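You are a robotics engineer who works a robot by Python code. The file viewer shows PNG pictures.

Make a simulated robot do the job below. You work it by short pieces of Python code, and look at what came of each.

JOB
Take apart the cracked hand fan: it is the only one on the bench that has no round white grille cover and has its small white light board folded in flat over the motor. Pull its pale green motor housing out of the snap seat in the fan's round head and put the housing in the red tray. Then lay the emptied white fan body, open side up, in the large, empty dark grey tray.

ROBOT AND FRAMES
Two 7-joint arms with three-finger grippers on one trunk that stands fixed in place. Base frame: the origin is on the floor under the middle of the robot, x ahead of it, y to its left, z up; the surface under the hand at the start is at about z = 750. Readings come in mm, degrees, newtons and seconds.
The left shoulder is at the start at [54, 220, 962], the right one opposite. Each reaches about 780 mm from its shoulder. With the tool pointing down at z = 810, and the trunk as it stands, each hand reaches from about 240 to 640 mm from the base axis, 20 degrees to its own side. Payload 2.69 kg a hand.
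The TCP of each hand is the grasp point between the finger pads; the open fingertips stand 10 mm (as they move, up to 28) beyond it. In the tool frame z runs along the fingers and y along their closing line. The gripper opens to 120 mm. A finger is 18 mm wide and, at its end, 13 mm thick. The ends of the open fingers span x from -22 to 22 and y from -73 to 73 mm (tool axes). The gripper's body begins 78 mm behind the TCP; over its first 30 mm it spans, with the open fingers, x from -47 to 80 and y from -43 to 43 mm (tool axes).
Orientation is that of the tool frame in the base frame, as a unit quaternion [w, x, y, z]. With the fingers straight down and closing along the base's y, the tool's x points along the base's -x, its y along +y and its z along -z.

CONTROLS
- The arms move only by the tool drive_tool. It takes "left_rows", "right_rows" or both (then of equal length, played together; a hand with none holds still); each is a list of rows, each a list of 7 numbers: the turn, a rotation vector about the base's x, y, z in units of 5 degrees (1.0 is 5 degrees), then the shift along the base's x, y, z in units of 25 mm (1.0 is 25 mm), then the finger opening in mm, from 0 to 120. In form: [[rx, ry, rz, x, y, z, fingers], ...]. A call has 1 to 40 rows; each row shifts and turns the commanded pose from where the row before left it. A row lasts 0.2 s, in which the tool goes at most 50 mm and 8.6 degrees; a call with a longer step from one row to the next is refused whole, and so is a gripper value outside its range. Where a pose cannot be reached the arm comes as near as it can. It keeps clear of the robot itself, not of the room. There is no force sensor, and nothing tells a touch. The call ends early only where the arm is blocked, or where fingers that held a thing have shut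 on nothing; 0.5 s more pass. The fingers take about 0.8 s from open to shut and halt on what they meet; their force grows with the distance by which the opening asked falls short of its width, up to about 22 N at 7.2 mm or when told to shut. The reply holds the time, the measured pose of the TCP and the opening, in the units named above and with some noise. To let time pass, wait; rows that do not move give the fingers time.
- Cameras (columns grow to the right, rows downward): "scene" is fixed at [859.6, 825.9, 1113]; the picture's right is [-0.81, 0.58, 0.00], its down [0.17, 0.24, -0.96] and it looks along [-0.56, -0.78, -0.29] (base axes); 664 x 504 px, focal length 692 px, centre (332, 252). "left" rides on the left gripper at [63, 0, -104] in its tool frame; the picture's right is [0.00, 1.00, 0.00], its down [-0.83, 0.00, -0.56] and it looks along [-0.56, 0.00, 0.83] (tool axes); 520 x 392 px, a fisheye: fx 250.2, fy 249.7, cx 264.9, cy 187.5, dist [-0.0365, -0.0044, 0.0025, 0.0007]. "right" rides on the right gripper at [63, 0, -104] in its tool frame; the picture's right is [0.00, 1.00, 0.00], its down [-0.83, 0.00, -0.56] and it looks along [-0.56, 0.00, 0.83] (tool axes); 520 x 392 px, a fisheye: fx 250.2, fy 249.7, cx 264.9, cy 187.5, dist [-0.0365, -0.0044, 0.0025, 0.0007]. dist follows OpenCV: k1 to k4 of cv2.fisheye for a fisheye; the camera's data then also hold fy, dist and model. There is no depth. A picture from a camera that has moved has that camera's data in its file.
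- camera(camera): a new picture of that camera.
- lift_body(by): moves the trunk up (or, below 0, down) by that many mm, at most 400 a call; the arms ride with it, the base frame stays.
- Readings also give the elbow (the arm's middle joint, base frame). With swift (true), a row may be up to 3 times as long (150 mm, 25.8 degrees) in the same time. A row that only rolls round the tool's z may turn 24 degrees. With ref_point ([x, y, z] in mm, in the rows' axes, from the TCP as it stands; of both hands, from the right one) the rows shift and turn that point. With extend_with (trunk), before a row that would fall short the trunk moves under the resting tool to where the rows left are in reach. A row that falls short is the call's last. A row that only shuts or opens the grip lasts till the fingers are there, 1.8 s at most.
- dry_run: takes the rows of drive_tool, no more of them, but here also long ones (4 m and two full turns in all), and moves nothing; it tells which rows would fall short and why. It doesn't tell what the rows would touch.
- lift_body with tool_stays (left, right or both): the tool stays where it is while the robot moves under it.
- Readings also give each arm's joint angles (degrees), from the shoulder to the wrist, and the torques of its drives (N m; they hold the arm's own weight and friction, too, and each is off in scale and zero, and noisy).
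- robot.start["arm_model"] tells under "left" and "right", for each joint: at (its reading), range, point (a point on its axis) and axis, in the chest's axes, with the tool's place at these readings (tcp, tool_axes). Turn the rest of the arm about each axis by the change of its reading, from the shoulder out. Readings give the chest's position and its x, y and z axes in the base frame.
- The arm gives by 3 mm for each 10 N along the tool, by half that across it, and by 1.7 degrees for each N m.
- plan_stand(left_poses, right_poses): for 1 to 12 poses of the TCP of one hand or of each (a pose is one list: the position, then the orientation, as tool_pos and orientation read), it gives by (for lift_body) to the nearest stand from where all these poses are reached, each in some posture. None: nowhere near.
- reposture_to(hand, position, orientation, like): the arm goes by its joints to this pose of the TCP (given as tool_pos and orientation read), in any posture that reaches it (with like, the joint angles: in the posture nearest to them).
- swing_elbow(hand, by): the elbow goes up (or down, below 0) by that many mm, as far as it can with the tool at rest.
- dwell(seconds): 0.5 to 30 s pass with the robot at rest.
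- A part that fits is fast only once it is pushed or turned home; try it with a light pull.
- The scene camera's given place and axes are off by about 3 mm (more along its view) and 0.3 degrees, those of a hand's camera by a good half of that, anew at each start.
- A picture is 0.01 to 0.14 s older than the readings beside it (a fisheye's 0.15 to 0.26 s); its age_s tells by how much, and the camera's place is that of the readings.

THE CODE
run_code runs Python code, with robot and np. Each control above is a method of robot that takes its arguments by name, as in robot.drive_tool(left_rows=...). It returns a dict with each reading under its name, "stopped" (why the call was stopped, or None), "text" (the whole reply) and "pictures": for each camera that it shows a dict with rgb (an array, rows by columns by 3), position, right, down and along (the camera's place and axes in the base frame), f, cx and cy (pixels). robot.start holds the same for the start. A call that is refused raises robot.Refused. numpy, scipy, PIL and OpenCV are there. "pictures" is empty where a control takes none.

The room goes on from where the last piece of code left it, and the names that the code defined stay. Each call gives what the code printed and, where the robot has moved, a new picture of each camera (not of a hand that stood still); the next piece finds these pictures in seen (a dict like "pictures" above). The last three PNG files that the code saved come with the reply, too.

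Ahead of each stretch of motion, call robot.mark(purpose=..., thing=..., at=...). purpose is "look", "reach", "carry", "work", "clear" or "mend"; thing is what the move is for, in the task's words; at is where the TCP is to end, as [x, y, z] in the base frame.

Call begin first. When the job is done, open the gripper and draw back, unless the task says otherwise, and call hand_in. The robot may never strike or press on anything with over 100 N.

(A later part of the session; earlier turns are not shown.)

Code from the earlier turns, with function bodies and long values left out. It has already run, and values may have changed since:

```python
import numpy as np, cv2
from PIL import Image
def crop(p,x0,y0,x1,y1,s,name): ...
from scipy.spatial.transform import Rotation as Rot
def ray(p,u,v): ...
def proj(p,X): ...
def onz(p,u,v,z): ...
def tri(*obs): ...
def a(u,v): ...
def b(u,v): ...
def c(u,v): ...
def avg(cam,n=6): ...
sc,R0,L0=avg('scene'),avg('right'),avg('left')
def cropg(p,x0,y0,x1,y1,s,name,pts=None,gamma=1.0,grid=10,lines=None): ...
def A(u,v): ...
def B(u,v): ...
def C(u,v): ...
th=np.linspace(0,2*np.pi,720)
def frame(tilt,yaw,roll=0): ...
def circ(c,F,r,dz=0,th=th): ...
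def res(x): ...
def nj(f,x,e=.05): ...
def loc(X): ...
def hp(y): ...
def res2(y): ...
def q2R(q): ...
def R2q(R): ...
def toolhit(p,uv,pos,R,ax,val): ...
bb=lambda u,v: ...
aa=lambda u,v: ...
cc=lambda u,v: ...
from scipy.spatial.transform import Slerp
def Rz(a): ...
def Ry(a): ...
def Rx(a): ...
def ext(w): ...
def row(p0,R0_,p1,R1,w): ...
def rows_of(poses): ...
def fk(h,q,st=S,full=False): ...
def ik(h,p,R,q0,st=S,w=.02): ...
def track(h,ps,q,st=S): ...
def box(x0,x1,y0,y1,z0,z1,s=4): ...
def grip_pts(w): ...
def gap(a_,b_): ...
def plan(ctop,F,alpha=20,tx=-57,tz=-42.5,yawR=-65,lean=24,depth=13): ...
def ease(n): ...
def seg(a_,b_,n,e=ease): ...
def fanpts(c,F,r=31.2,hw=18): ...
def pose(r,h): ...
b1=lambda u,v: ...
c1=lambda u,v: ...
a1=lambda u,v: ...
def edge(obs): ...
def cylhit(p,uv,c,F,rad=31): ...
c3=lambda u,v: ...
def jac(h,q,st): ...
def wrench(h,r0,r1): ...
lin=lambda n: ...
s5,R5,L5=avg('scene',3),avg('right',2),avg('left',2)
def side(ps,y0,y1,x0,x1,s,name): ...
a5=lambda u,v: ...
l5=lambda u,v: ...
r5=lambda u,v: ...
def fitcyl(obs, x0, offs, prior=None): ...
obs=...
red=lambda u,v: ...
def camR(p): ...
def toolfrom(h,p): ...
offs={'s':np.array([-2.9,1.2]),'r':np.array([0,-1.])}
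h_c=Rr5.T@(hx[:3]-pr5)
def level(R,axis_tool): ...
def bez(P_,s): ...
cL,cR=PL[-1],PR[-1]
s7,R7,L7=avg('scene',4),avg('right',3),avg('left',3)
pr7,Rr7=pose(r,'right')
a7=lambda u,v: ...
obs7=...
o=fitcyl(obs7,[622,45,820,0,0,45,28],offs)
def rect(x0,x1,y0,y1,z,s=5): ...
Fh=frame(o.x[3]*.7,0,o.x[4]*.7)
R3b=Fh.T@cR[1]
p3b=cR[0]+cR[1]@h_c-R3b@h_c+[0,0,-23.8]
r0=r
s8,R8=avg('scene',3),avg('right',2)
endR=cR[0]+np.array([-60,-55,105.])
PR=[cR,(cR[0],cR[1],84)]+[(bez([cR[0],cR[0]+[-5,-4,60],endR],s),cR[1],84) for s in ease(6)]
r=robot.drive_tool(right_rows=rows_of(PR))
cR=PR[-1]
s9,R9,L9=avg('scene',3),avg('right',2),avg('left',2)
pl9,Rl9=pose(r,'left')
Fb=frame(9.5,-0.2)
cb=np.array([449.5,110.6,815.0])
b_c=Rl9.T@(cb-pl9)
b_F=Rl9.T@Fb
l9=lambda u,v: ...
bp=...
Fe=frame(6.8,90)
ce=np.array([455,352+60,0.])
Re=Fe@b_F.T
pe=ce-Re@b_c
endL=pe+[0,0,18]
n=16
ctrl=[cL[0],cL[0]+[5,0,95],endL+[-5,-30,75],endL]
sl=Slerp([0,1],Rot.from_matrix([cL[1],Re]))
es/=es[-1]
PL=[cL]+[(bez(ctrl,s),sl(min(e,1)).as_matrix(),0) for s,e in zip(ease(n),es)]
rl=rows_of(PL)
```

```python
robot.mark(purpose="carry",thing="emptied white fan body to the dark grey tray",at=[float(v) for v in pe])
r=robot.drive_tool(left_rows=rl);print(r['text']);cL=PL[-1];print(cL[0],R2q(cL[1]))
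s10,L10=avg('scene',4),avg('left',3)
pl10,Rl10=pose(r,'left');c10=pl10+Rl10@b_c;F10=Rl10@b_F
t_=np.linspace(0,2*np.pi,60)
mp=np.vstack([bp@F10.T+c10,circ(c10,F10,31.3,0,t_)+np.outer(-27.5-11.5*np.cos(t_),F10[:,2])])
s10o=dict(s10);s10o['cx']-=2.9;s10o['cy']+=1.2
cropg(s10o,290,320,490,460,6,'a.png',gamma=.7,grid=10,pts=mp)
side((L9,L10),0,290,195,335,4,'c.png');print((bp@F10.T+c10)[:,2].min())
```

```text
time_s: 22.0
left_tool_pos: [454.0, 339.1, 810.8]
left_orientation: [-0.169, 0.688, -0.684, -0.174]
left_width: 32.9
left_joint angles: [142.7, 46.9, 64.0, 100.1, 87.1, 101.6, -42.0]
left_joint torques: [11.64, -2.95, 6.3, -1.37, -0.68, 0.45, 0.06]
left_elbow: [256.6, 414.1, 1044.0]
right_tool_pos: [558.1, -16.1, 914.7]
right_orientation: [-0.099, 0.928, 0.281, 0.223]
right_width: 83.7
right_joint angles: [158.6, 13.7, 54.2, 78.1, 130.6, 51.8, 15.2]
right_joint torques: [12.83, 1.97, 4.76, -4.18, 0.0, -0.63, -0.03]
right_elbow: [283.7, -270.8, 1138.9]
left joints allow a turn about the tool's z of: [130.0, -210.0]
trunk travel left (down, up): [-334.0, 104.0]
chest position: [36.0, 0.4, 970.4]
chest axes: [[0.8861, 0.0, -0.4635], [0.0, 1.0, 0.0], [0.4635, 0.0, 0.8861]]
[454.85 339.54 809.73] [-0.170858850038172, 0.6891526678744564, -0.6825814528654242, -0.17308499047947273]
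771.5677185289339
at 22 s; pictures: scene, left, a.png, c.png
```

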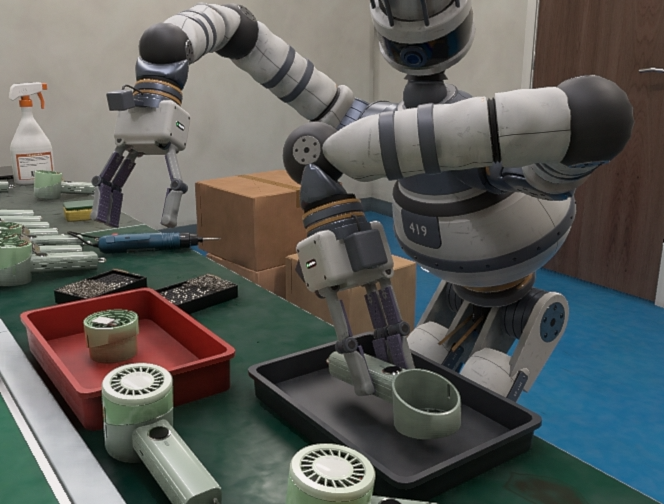

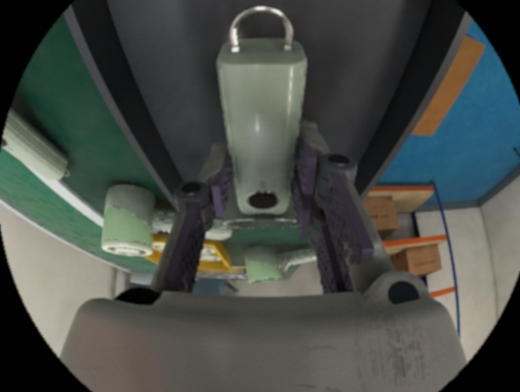

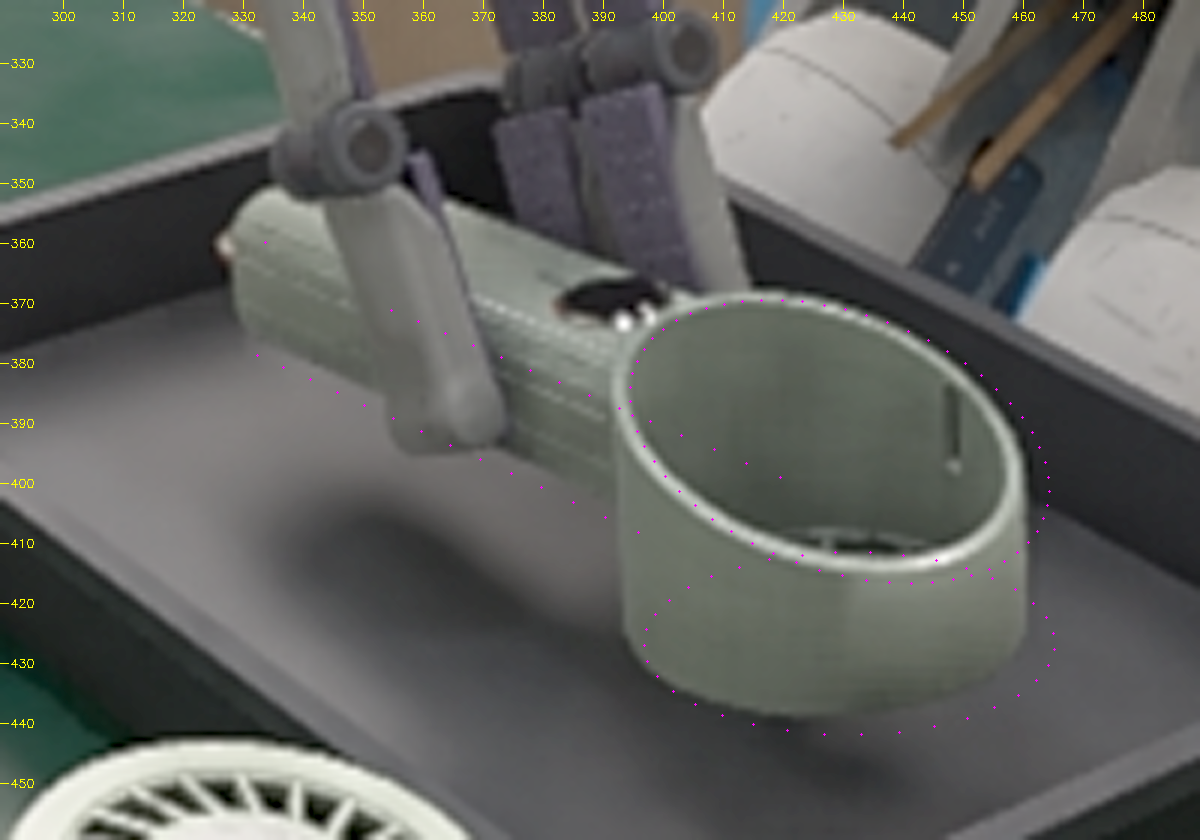

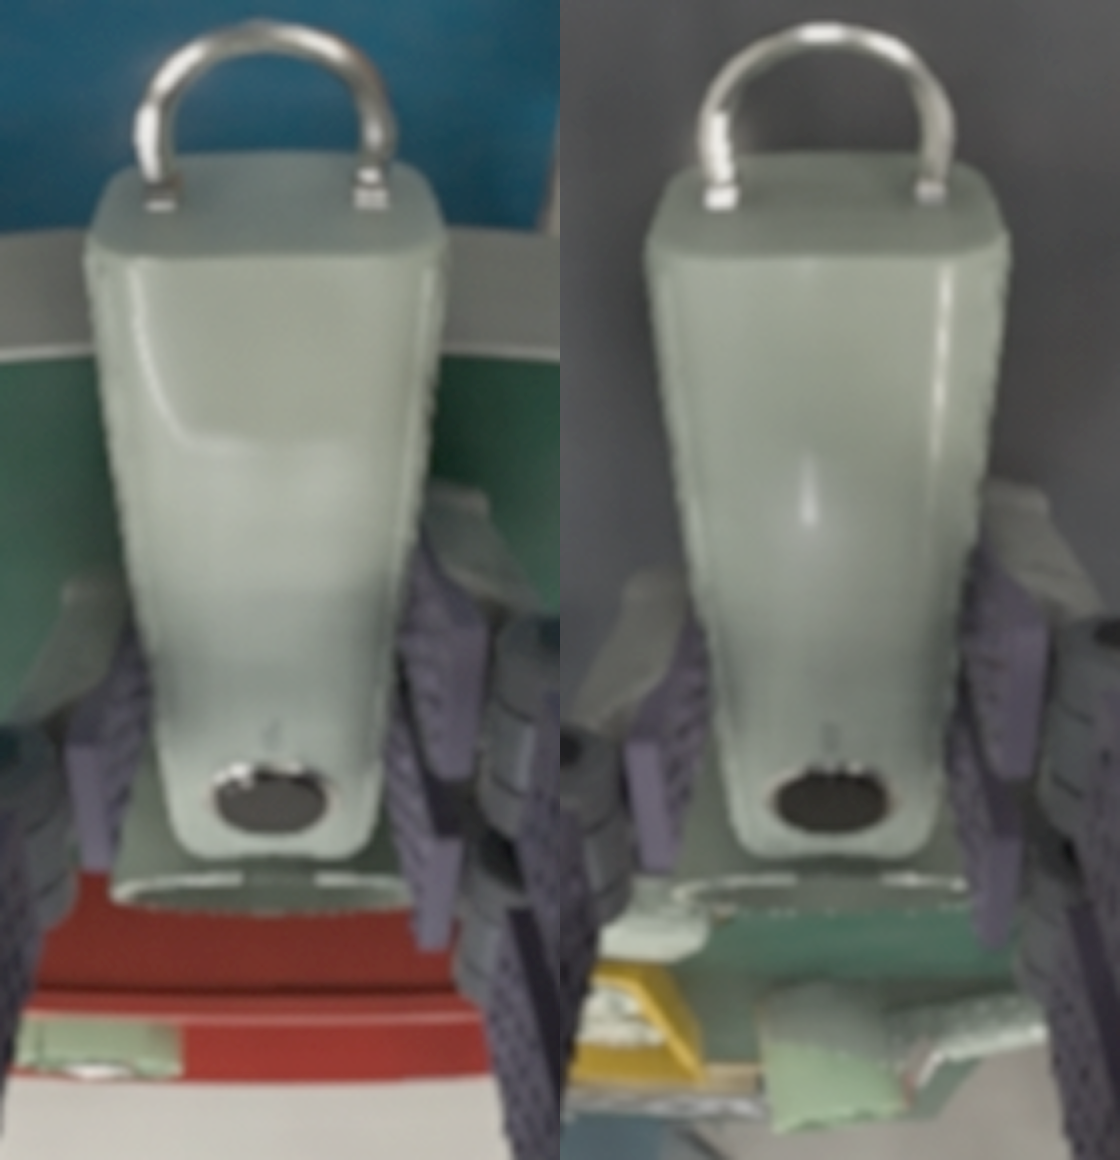

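```python
pe2=cL[0]+[0,2,-19.5]
robot.mark(purpose="carry",thing="emptied white fan body to the dark grey tray",at=[float(v) for v in pe2])
PL=[cL]+seg(cL,(pe2,cL[1],0),4,lambda n:np.array([.3,.62,.86,1]))
r0=r;r=robot.drive_tool(left_rows=rows_of(PL));print(r['text']);cL=PL[-1];print(cL[0],wrench('left',r0,r)[0])
s11,L11=avg('scene',3),avg('left',2)
cropg(s11,290,330,490,470,6,'a.png',gamma=.7,grid=10)
side((L10,L11),0,290,195,335,4,'c.png')
```

```text
time_s: 23.3
left_tool_pos: [454.9, 340.8, 791.8]
left_orientation: [-0.173, 0.688, -0.683, -0.176]
left_width: 32.9
left_joint angles: [140.8, 46.7, 62.8, 100.1, 85.5, 99.6, -41.0]
left_joint torques: [9.35, -3.36, 5.43, -1.2, -0.16, -0.14, -0.03]
left_elbow: [259.8, 415.2, 1035.0]
right_tool_pos: [557.7, -16.4, 914.7]
right_orientation: [-0.1, 0.928, 0.281, 0.222]
right_width: 83.7
right_joint angles: [158.6, 13.7, 54.2, 78.2, 130.6, 51.7, 15.2]
right_joint torques: [14.13, 1.82, 4.88, -3.97, -0.05, -0.54, -0.08]
right_elbow: [283.7, -270.8, 1138.9]
left joints allow a turn about the tool's z of: [130.0, -210.0]
trunk travel left (down, up): [-334.0, 104.0]
chest position: [35.7, 0.2, 970.4]
chest axes: [[0.8863, 0.0001, -0.4631], [0.0, 1.0, 0.0002], [0.4631, -0.0002, 0.8863]]
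[454.85 341.54 790.23] [ 3.06 -1.72 -5.31  0.11  0.64  0.24]
at 23 s; pictures: scene, left, a.png, c.png
```

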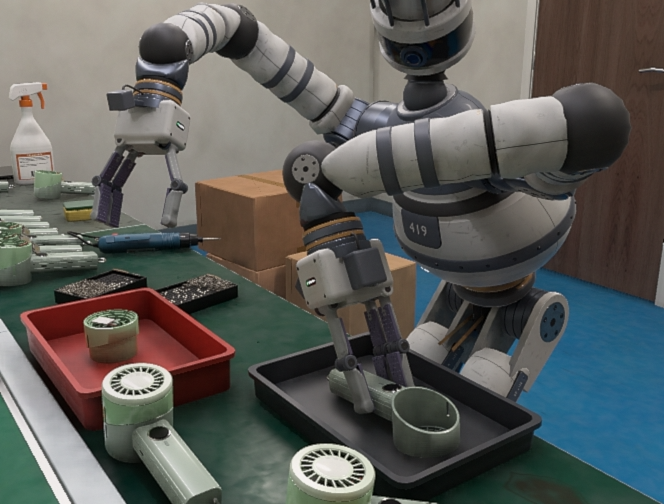

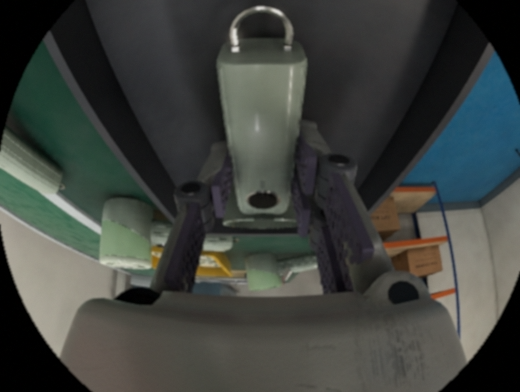

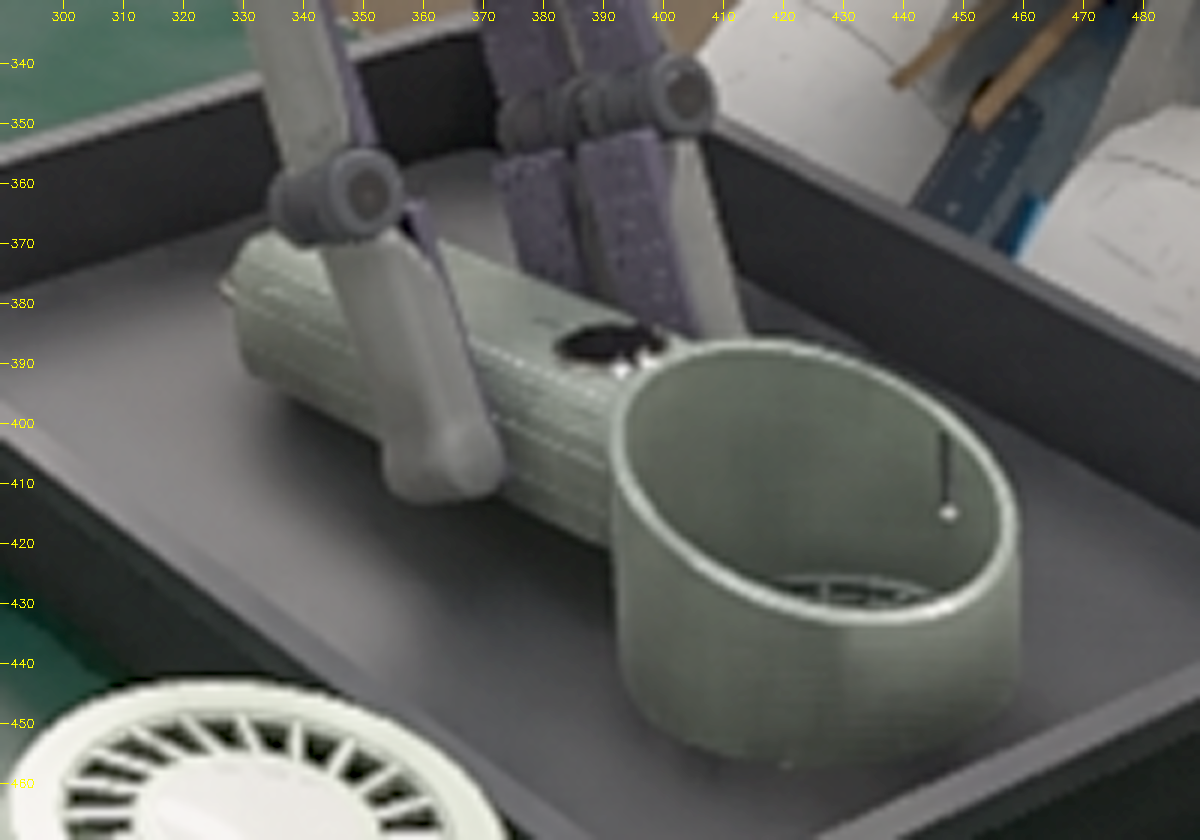

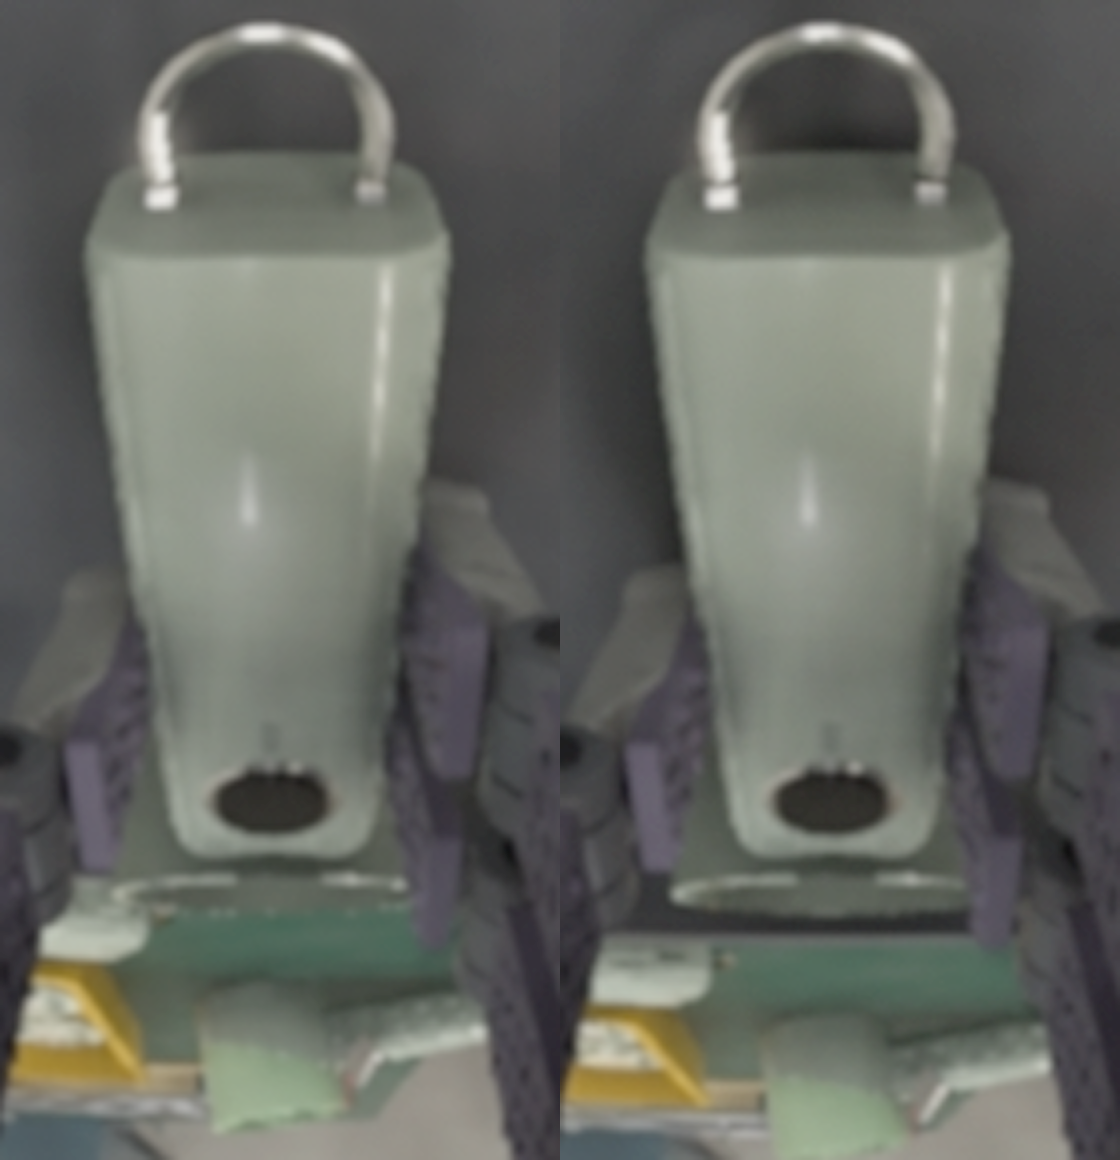

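```python
endL=cL[0]+np.array([-25,-10,120.])
PL=[cL,(cL[0],cL[1],66)]+[(bez([cL[0],cL[0]+[0,-8,70],endL],s),cL[1],66) for s in ease(6)]
d=robot.dry_run(left_rows=rows_of(PL))['text'];print(d);assert 'every row' in d
robot.mark(purpose="clear",thing="fan body in the dark grey tray",at=[float(v) for v in endL])
r=robot.drive_tool(left_rows=rows_of(PL));print(r['text']);cL=PL[-1]
s12=avg('scene',4)
im=np.vstack([cv2.resize(p['rgb'][200:504,0:600],None,fx=2,fy=2,interpolation=cv2.INTER_CUBIC) for p in(sc,s12)]);Image.fromarray(im).save('a.png')
```

```text
every row is in reach
time_s: 25.7
left_tool_pos: [428.8, 330.3, 911.2]
left_orientation: [-0.171, 0.689, -0.683, -0.172]
left_width: 65.4
left_joint angles: [156.9, 46.2, 65.1, 100.9, 97.3, 111.1, -44.4]
left_joint torques: [9.91, -4.54, 5.66, -2.71, -0.52, 0.52, 0.02]
left_elbow: [232.3, 412.9, 1092.6]
right_tool_pos: [557.9, -16.4, 914.9]
right_orientation: [-0.1, 0.928, 0.281, 0.222]
right_width: 83.7
right_joint angles: [158.7, 13.8, 54.2, 78.2, 130.6, 51.8, 15.2]
right_joint torques: [13.86, 0.9, 4.46, -4.19, 0.01, -0.65, -0.08]
right_elbow: [283.7, -270.8, 1138.9]
left joints allow a turn about the tool's z of: [120.0, -220.0]
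trunk travel left (down, up): [-334.0, 104.0]
chest position: [36.1, 0.4, 970.0]
chest axes: [[0.8858, 0.0, -0.4641], [0.0, 1.0, 0.0], [0.4641, 0.0, 0.8858]]
at 26 s; pictures: scene, left, a.png
```

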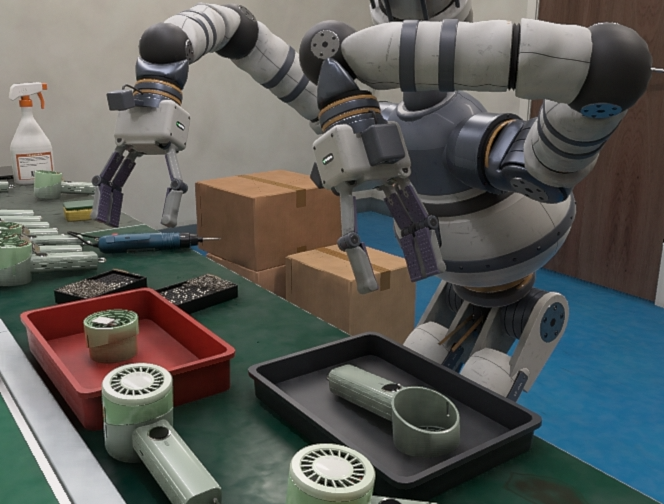

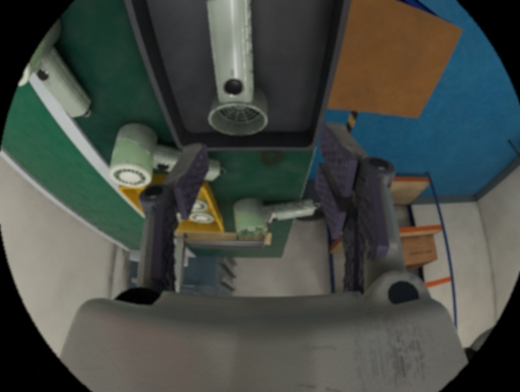

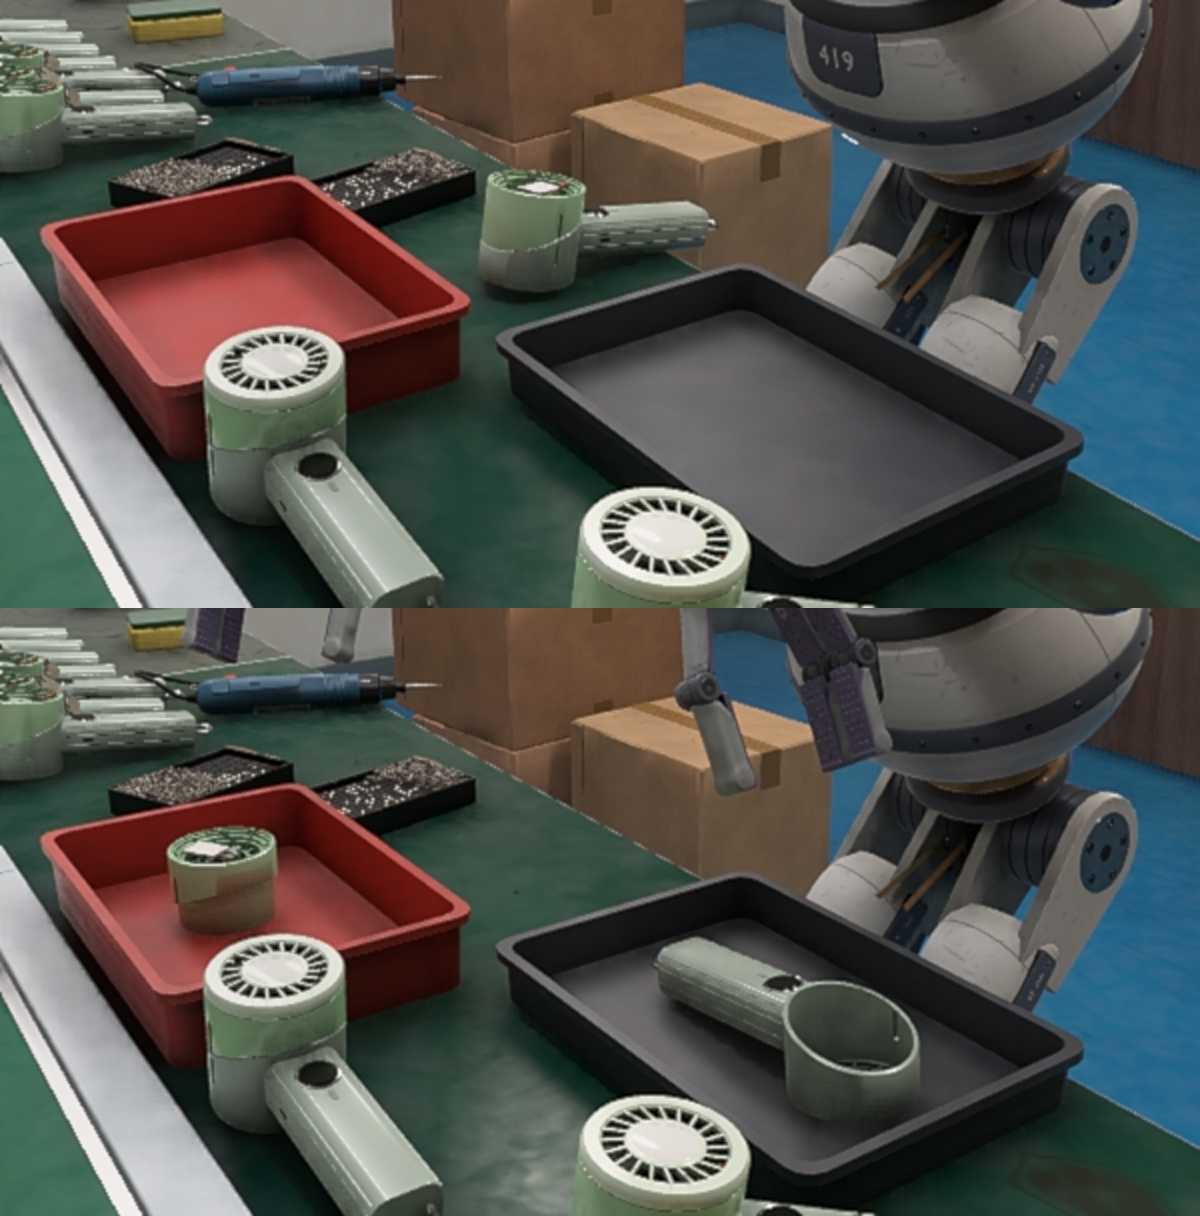

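Request:
hand_in()

```text
Handed in.
```

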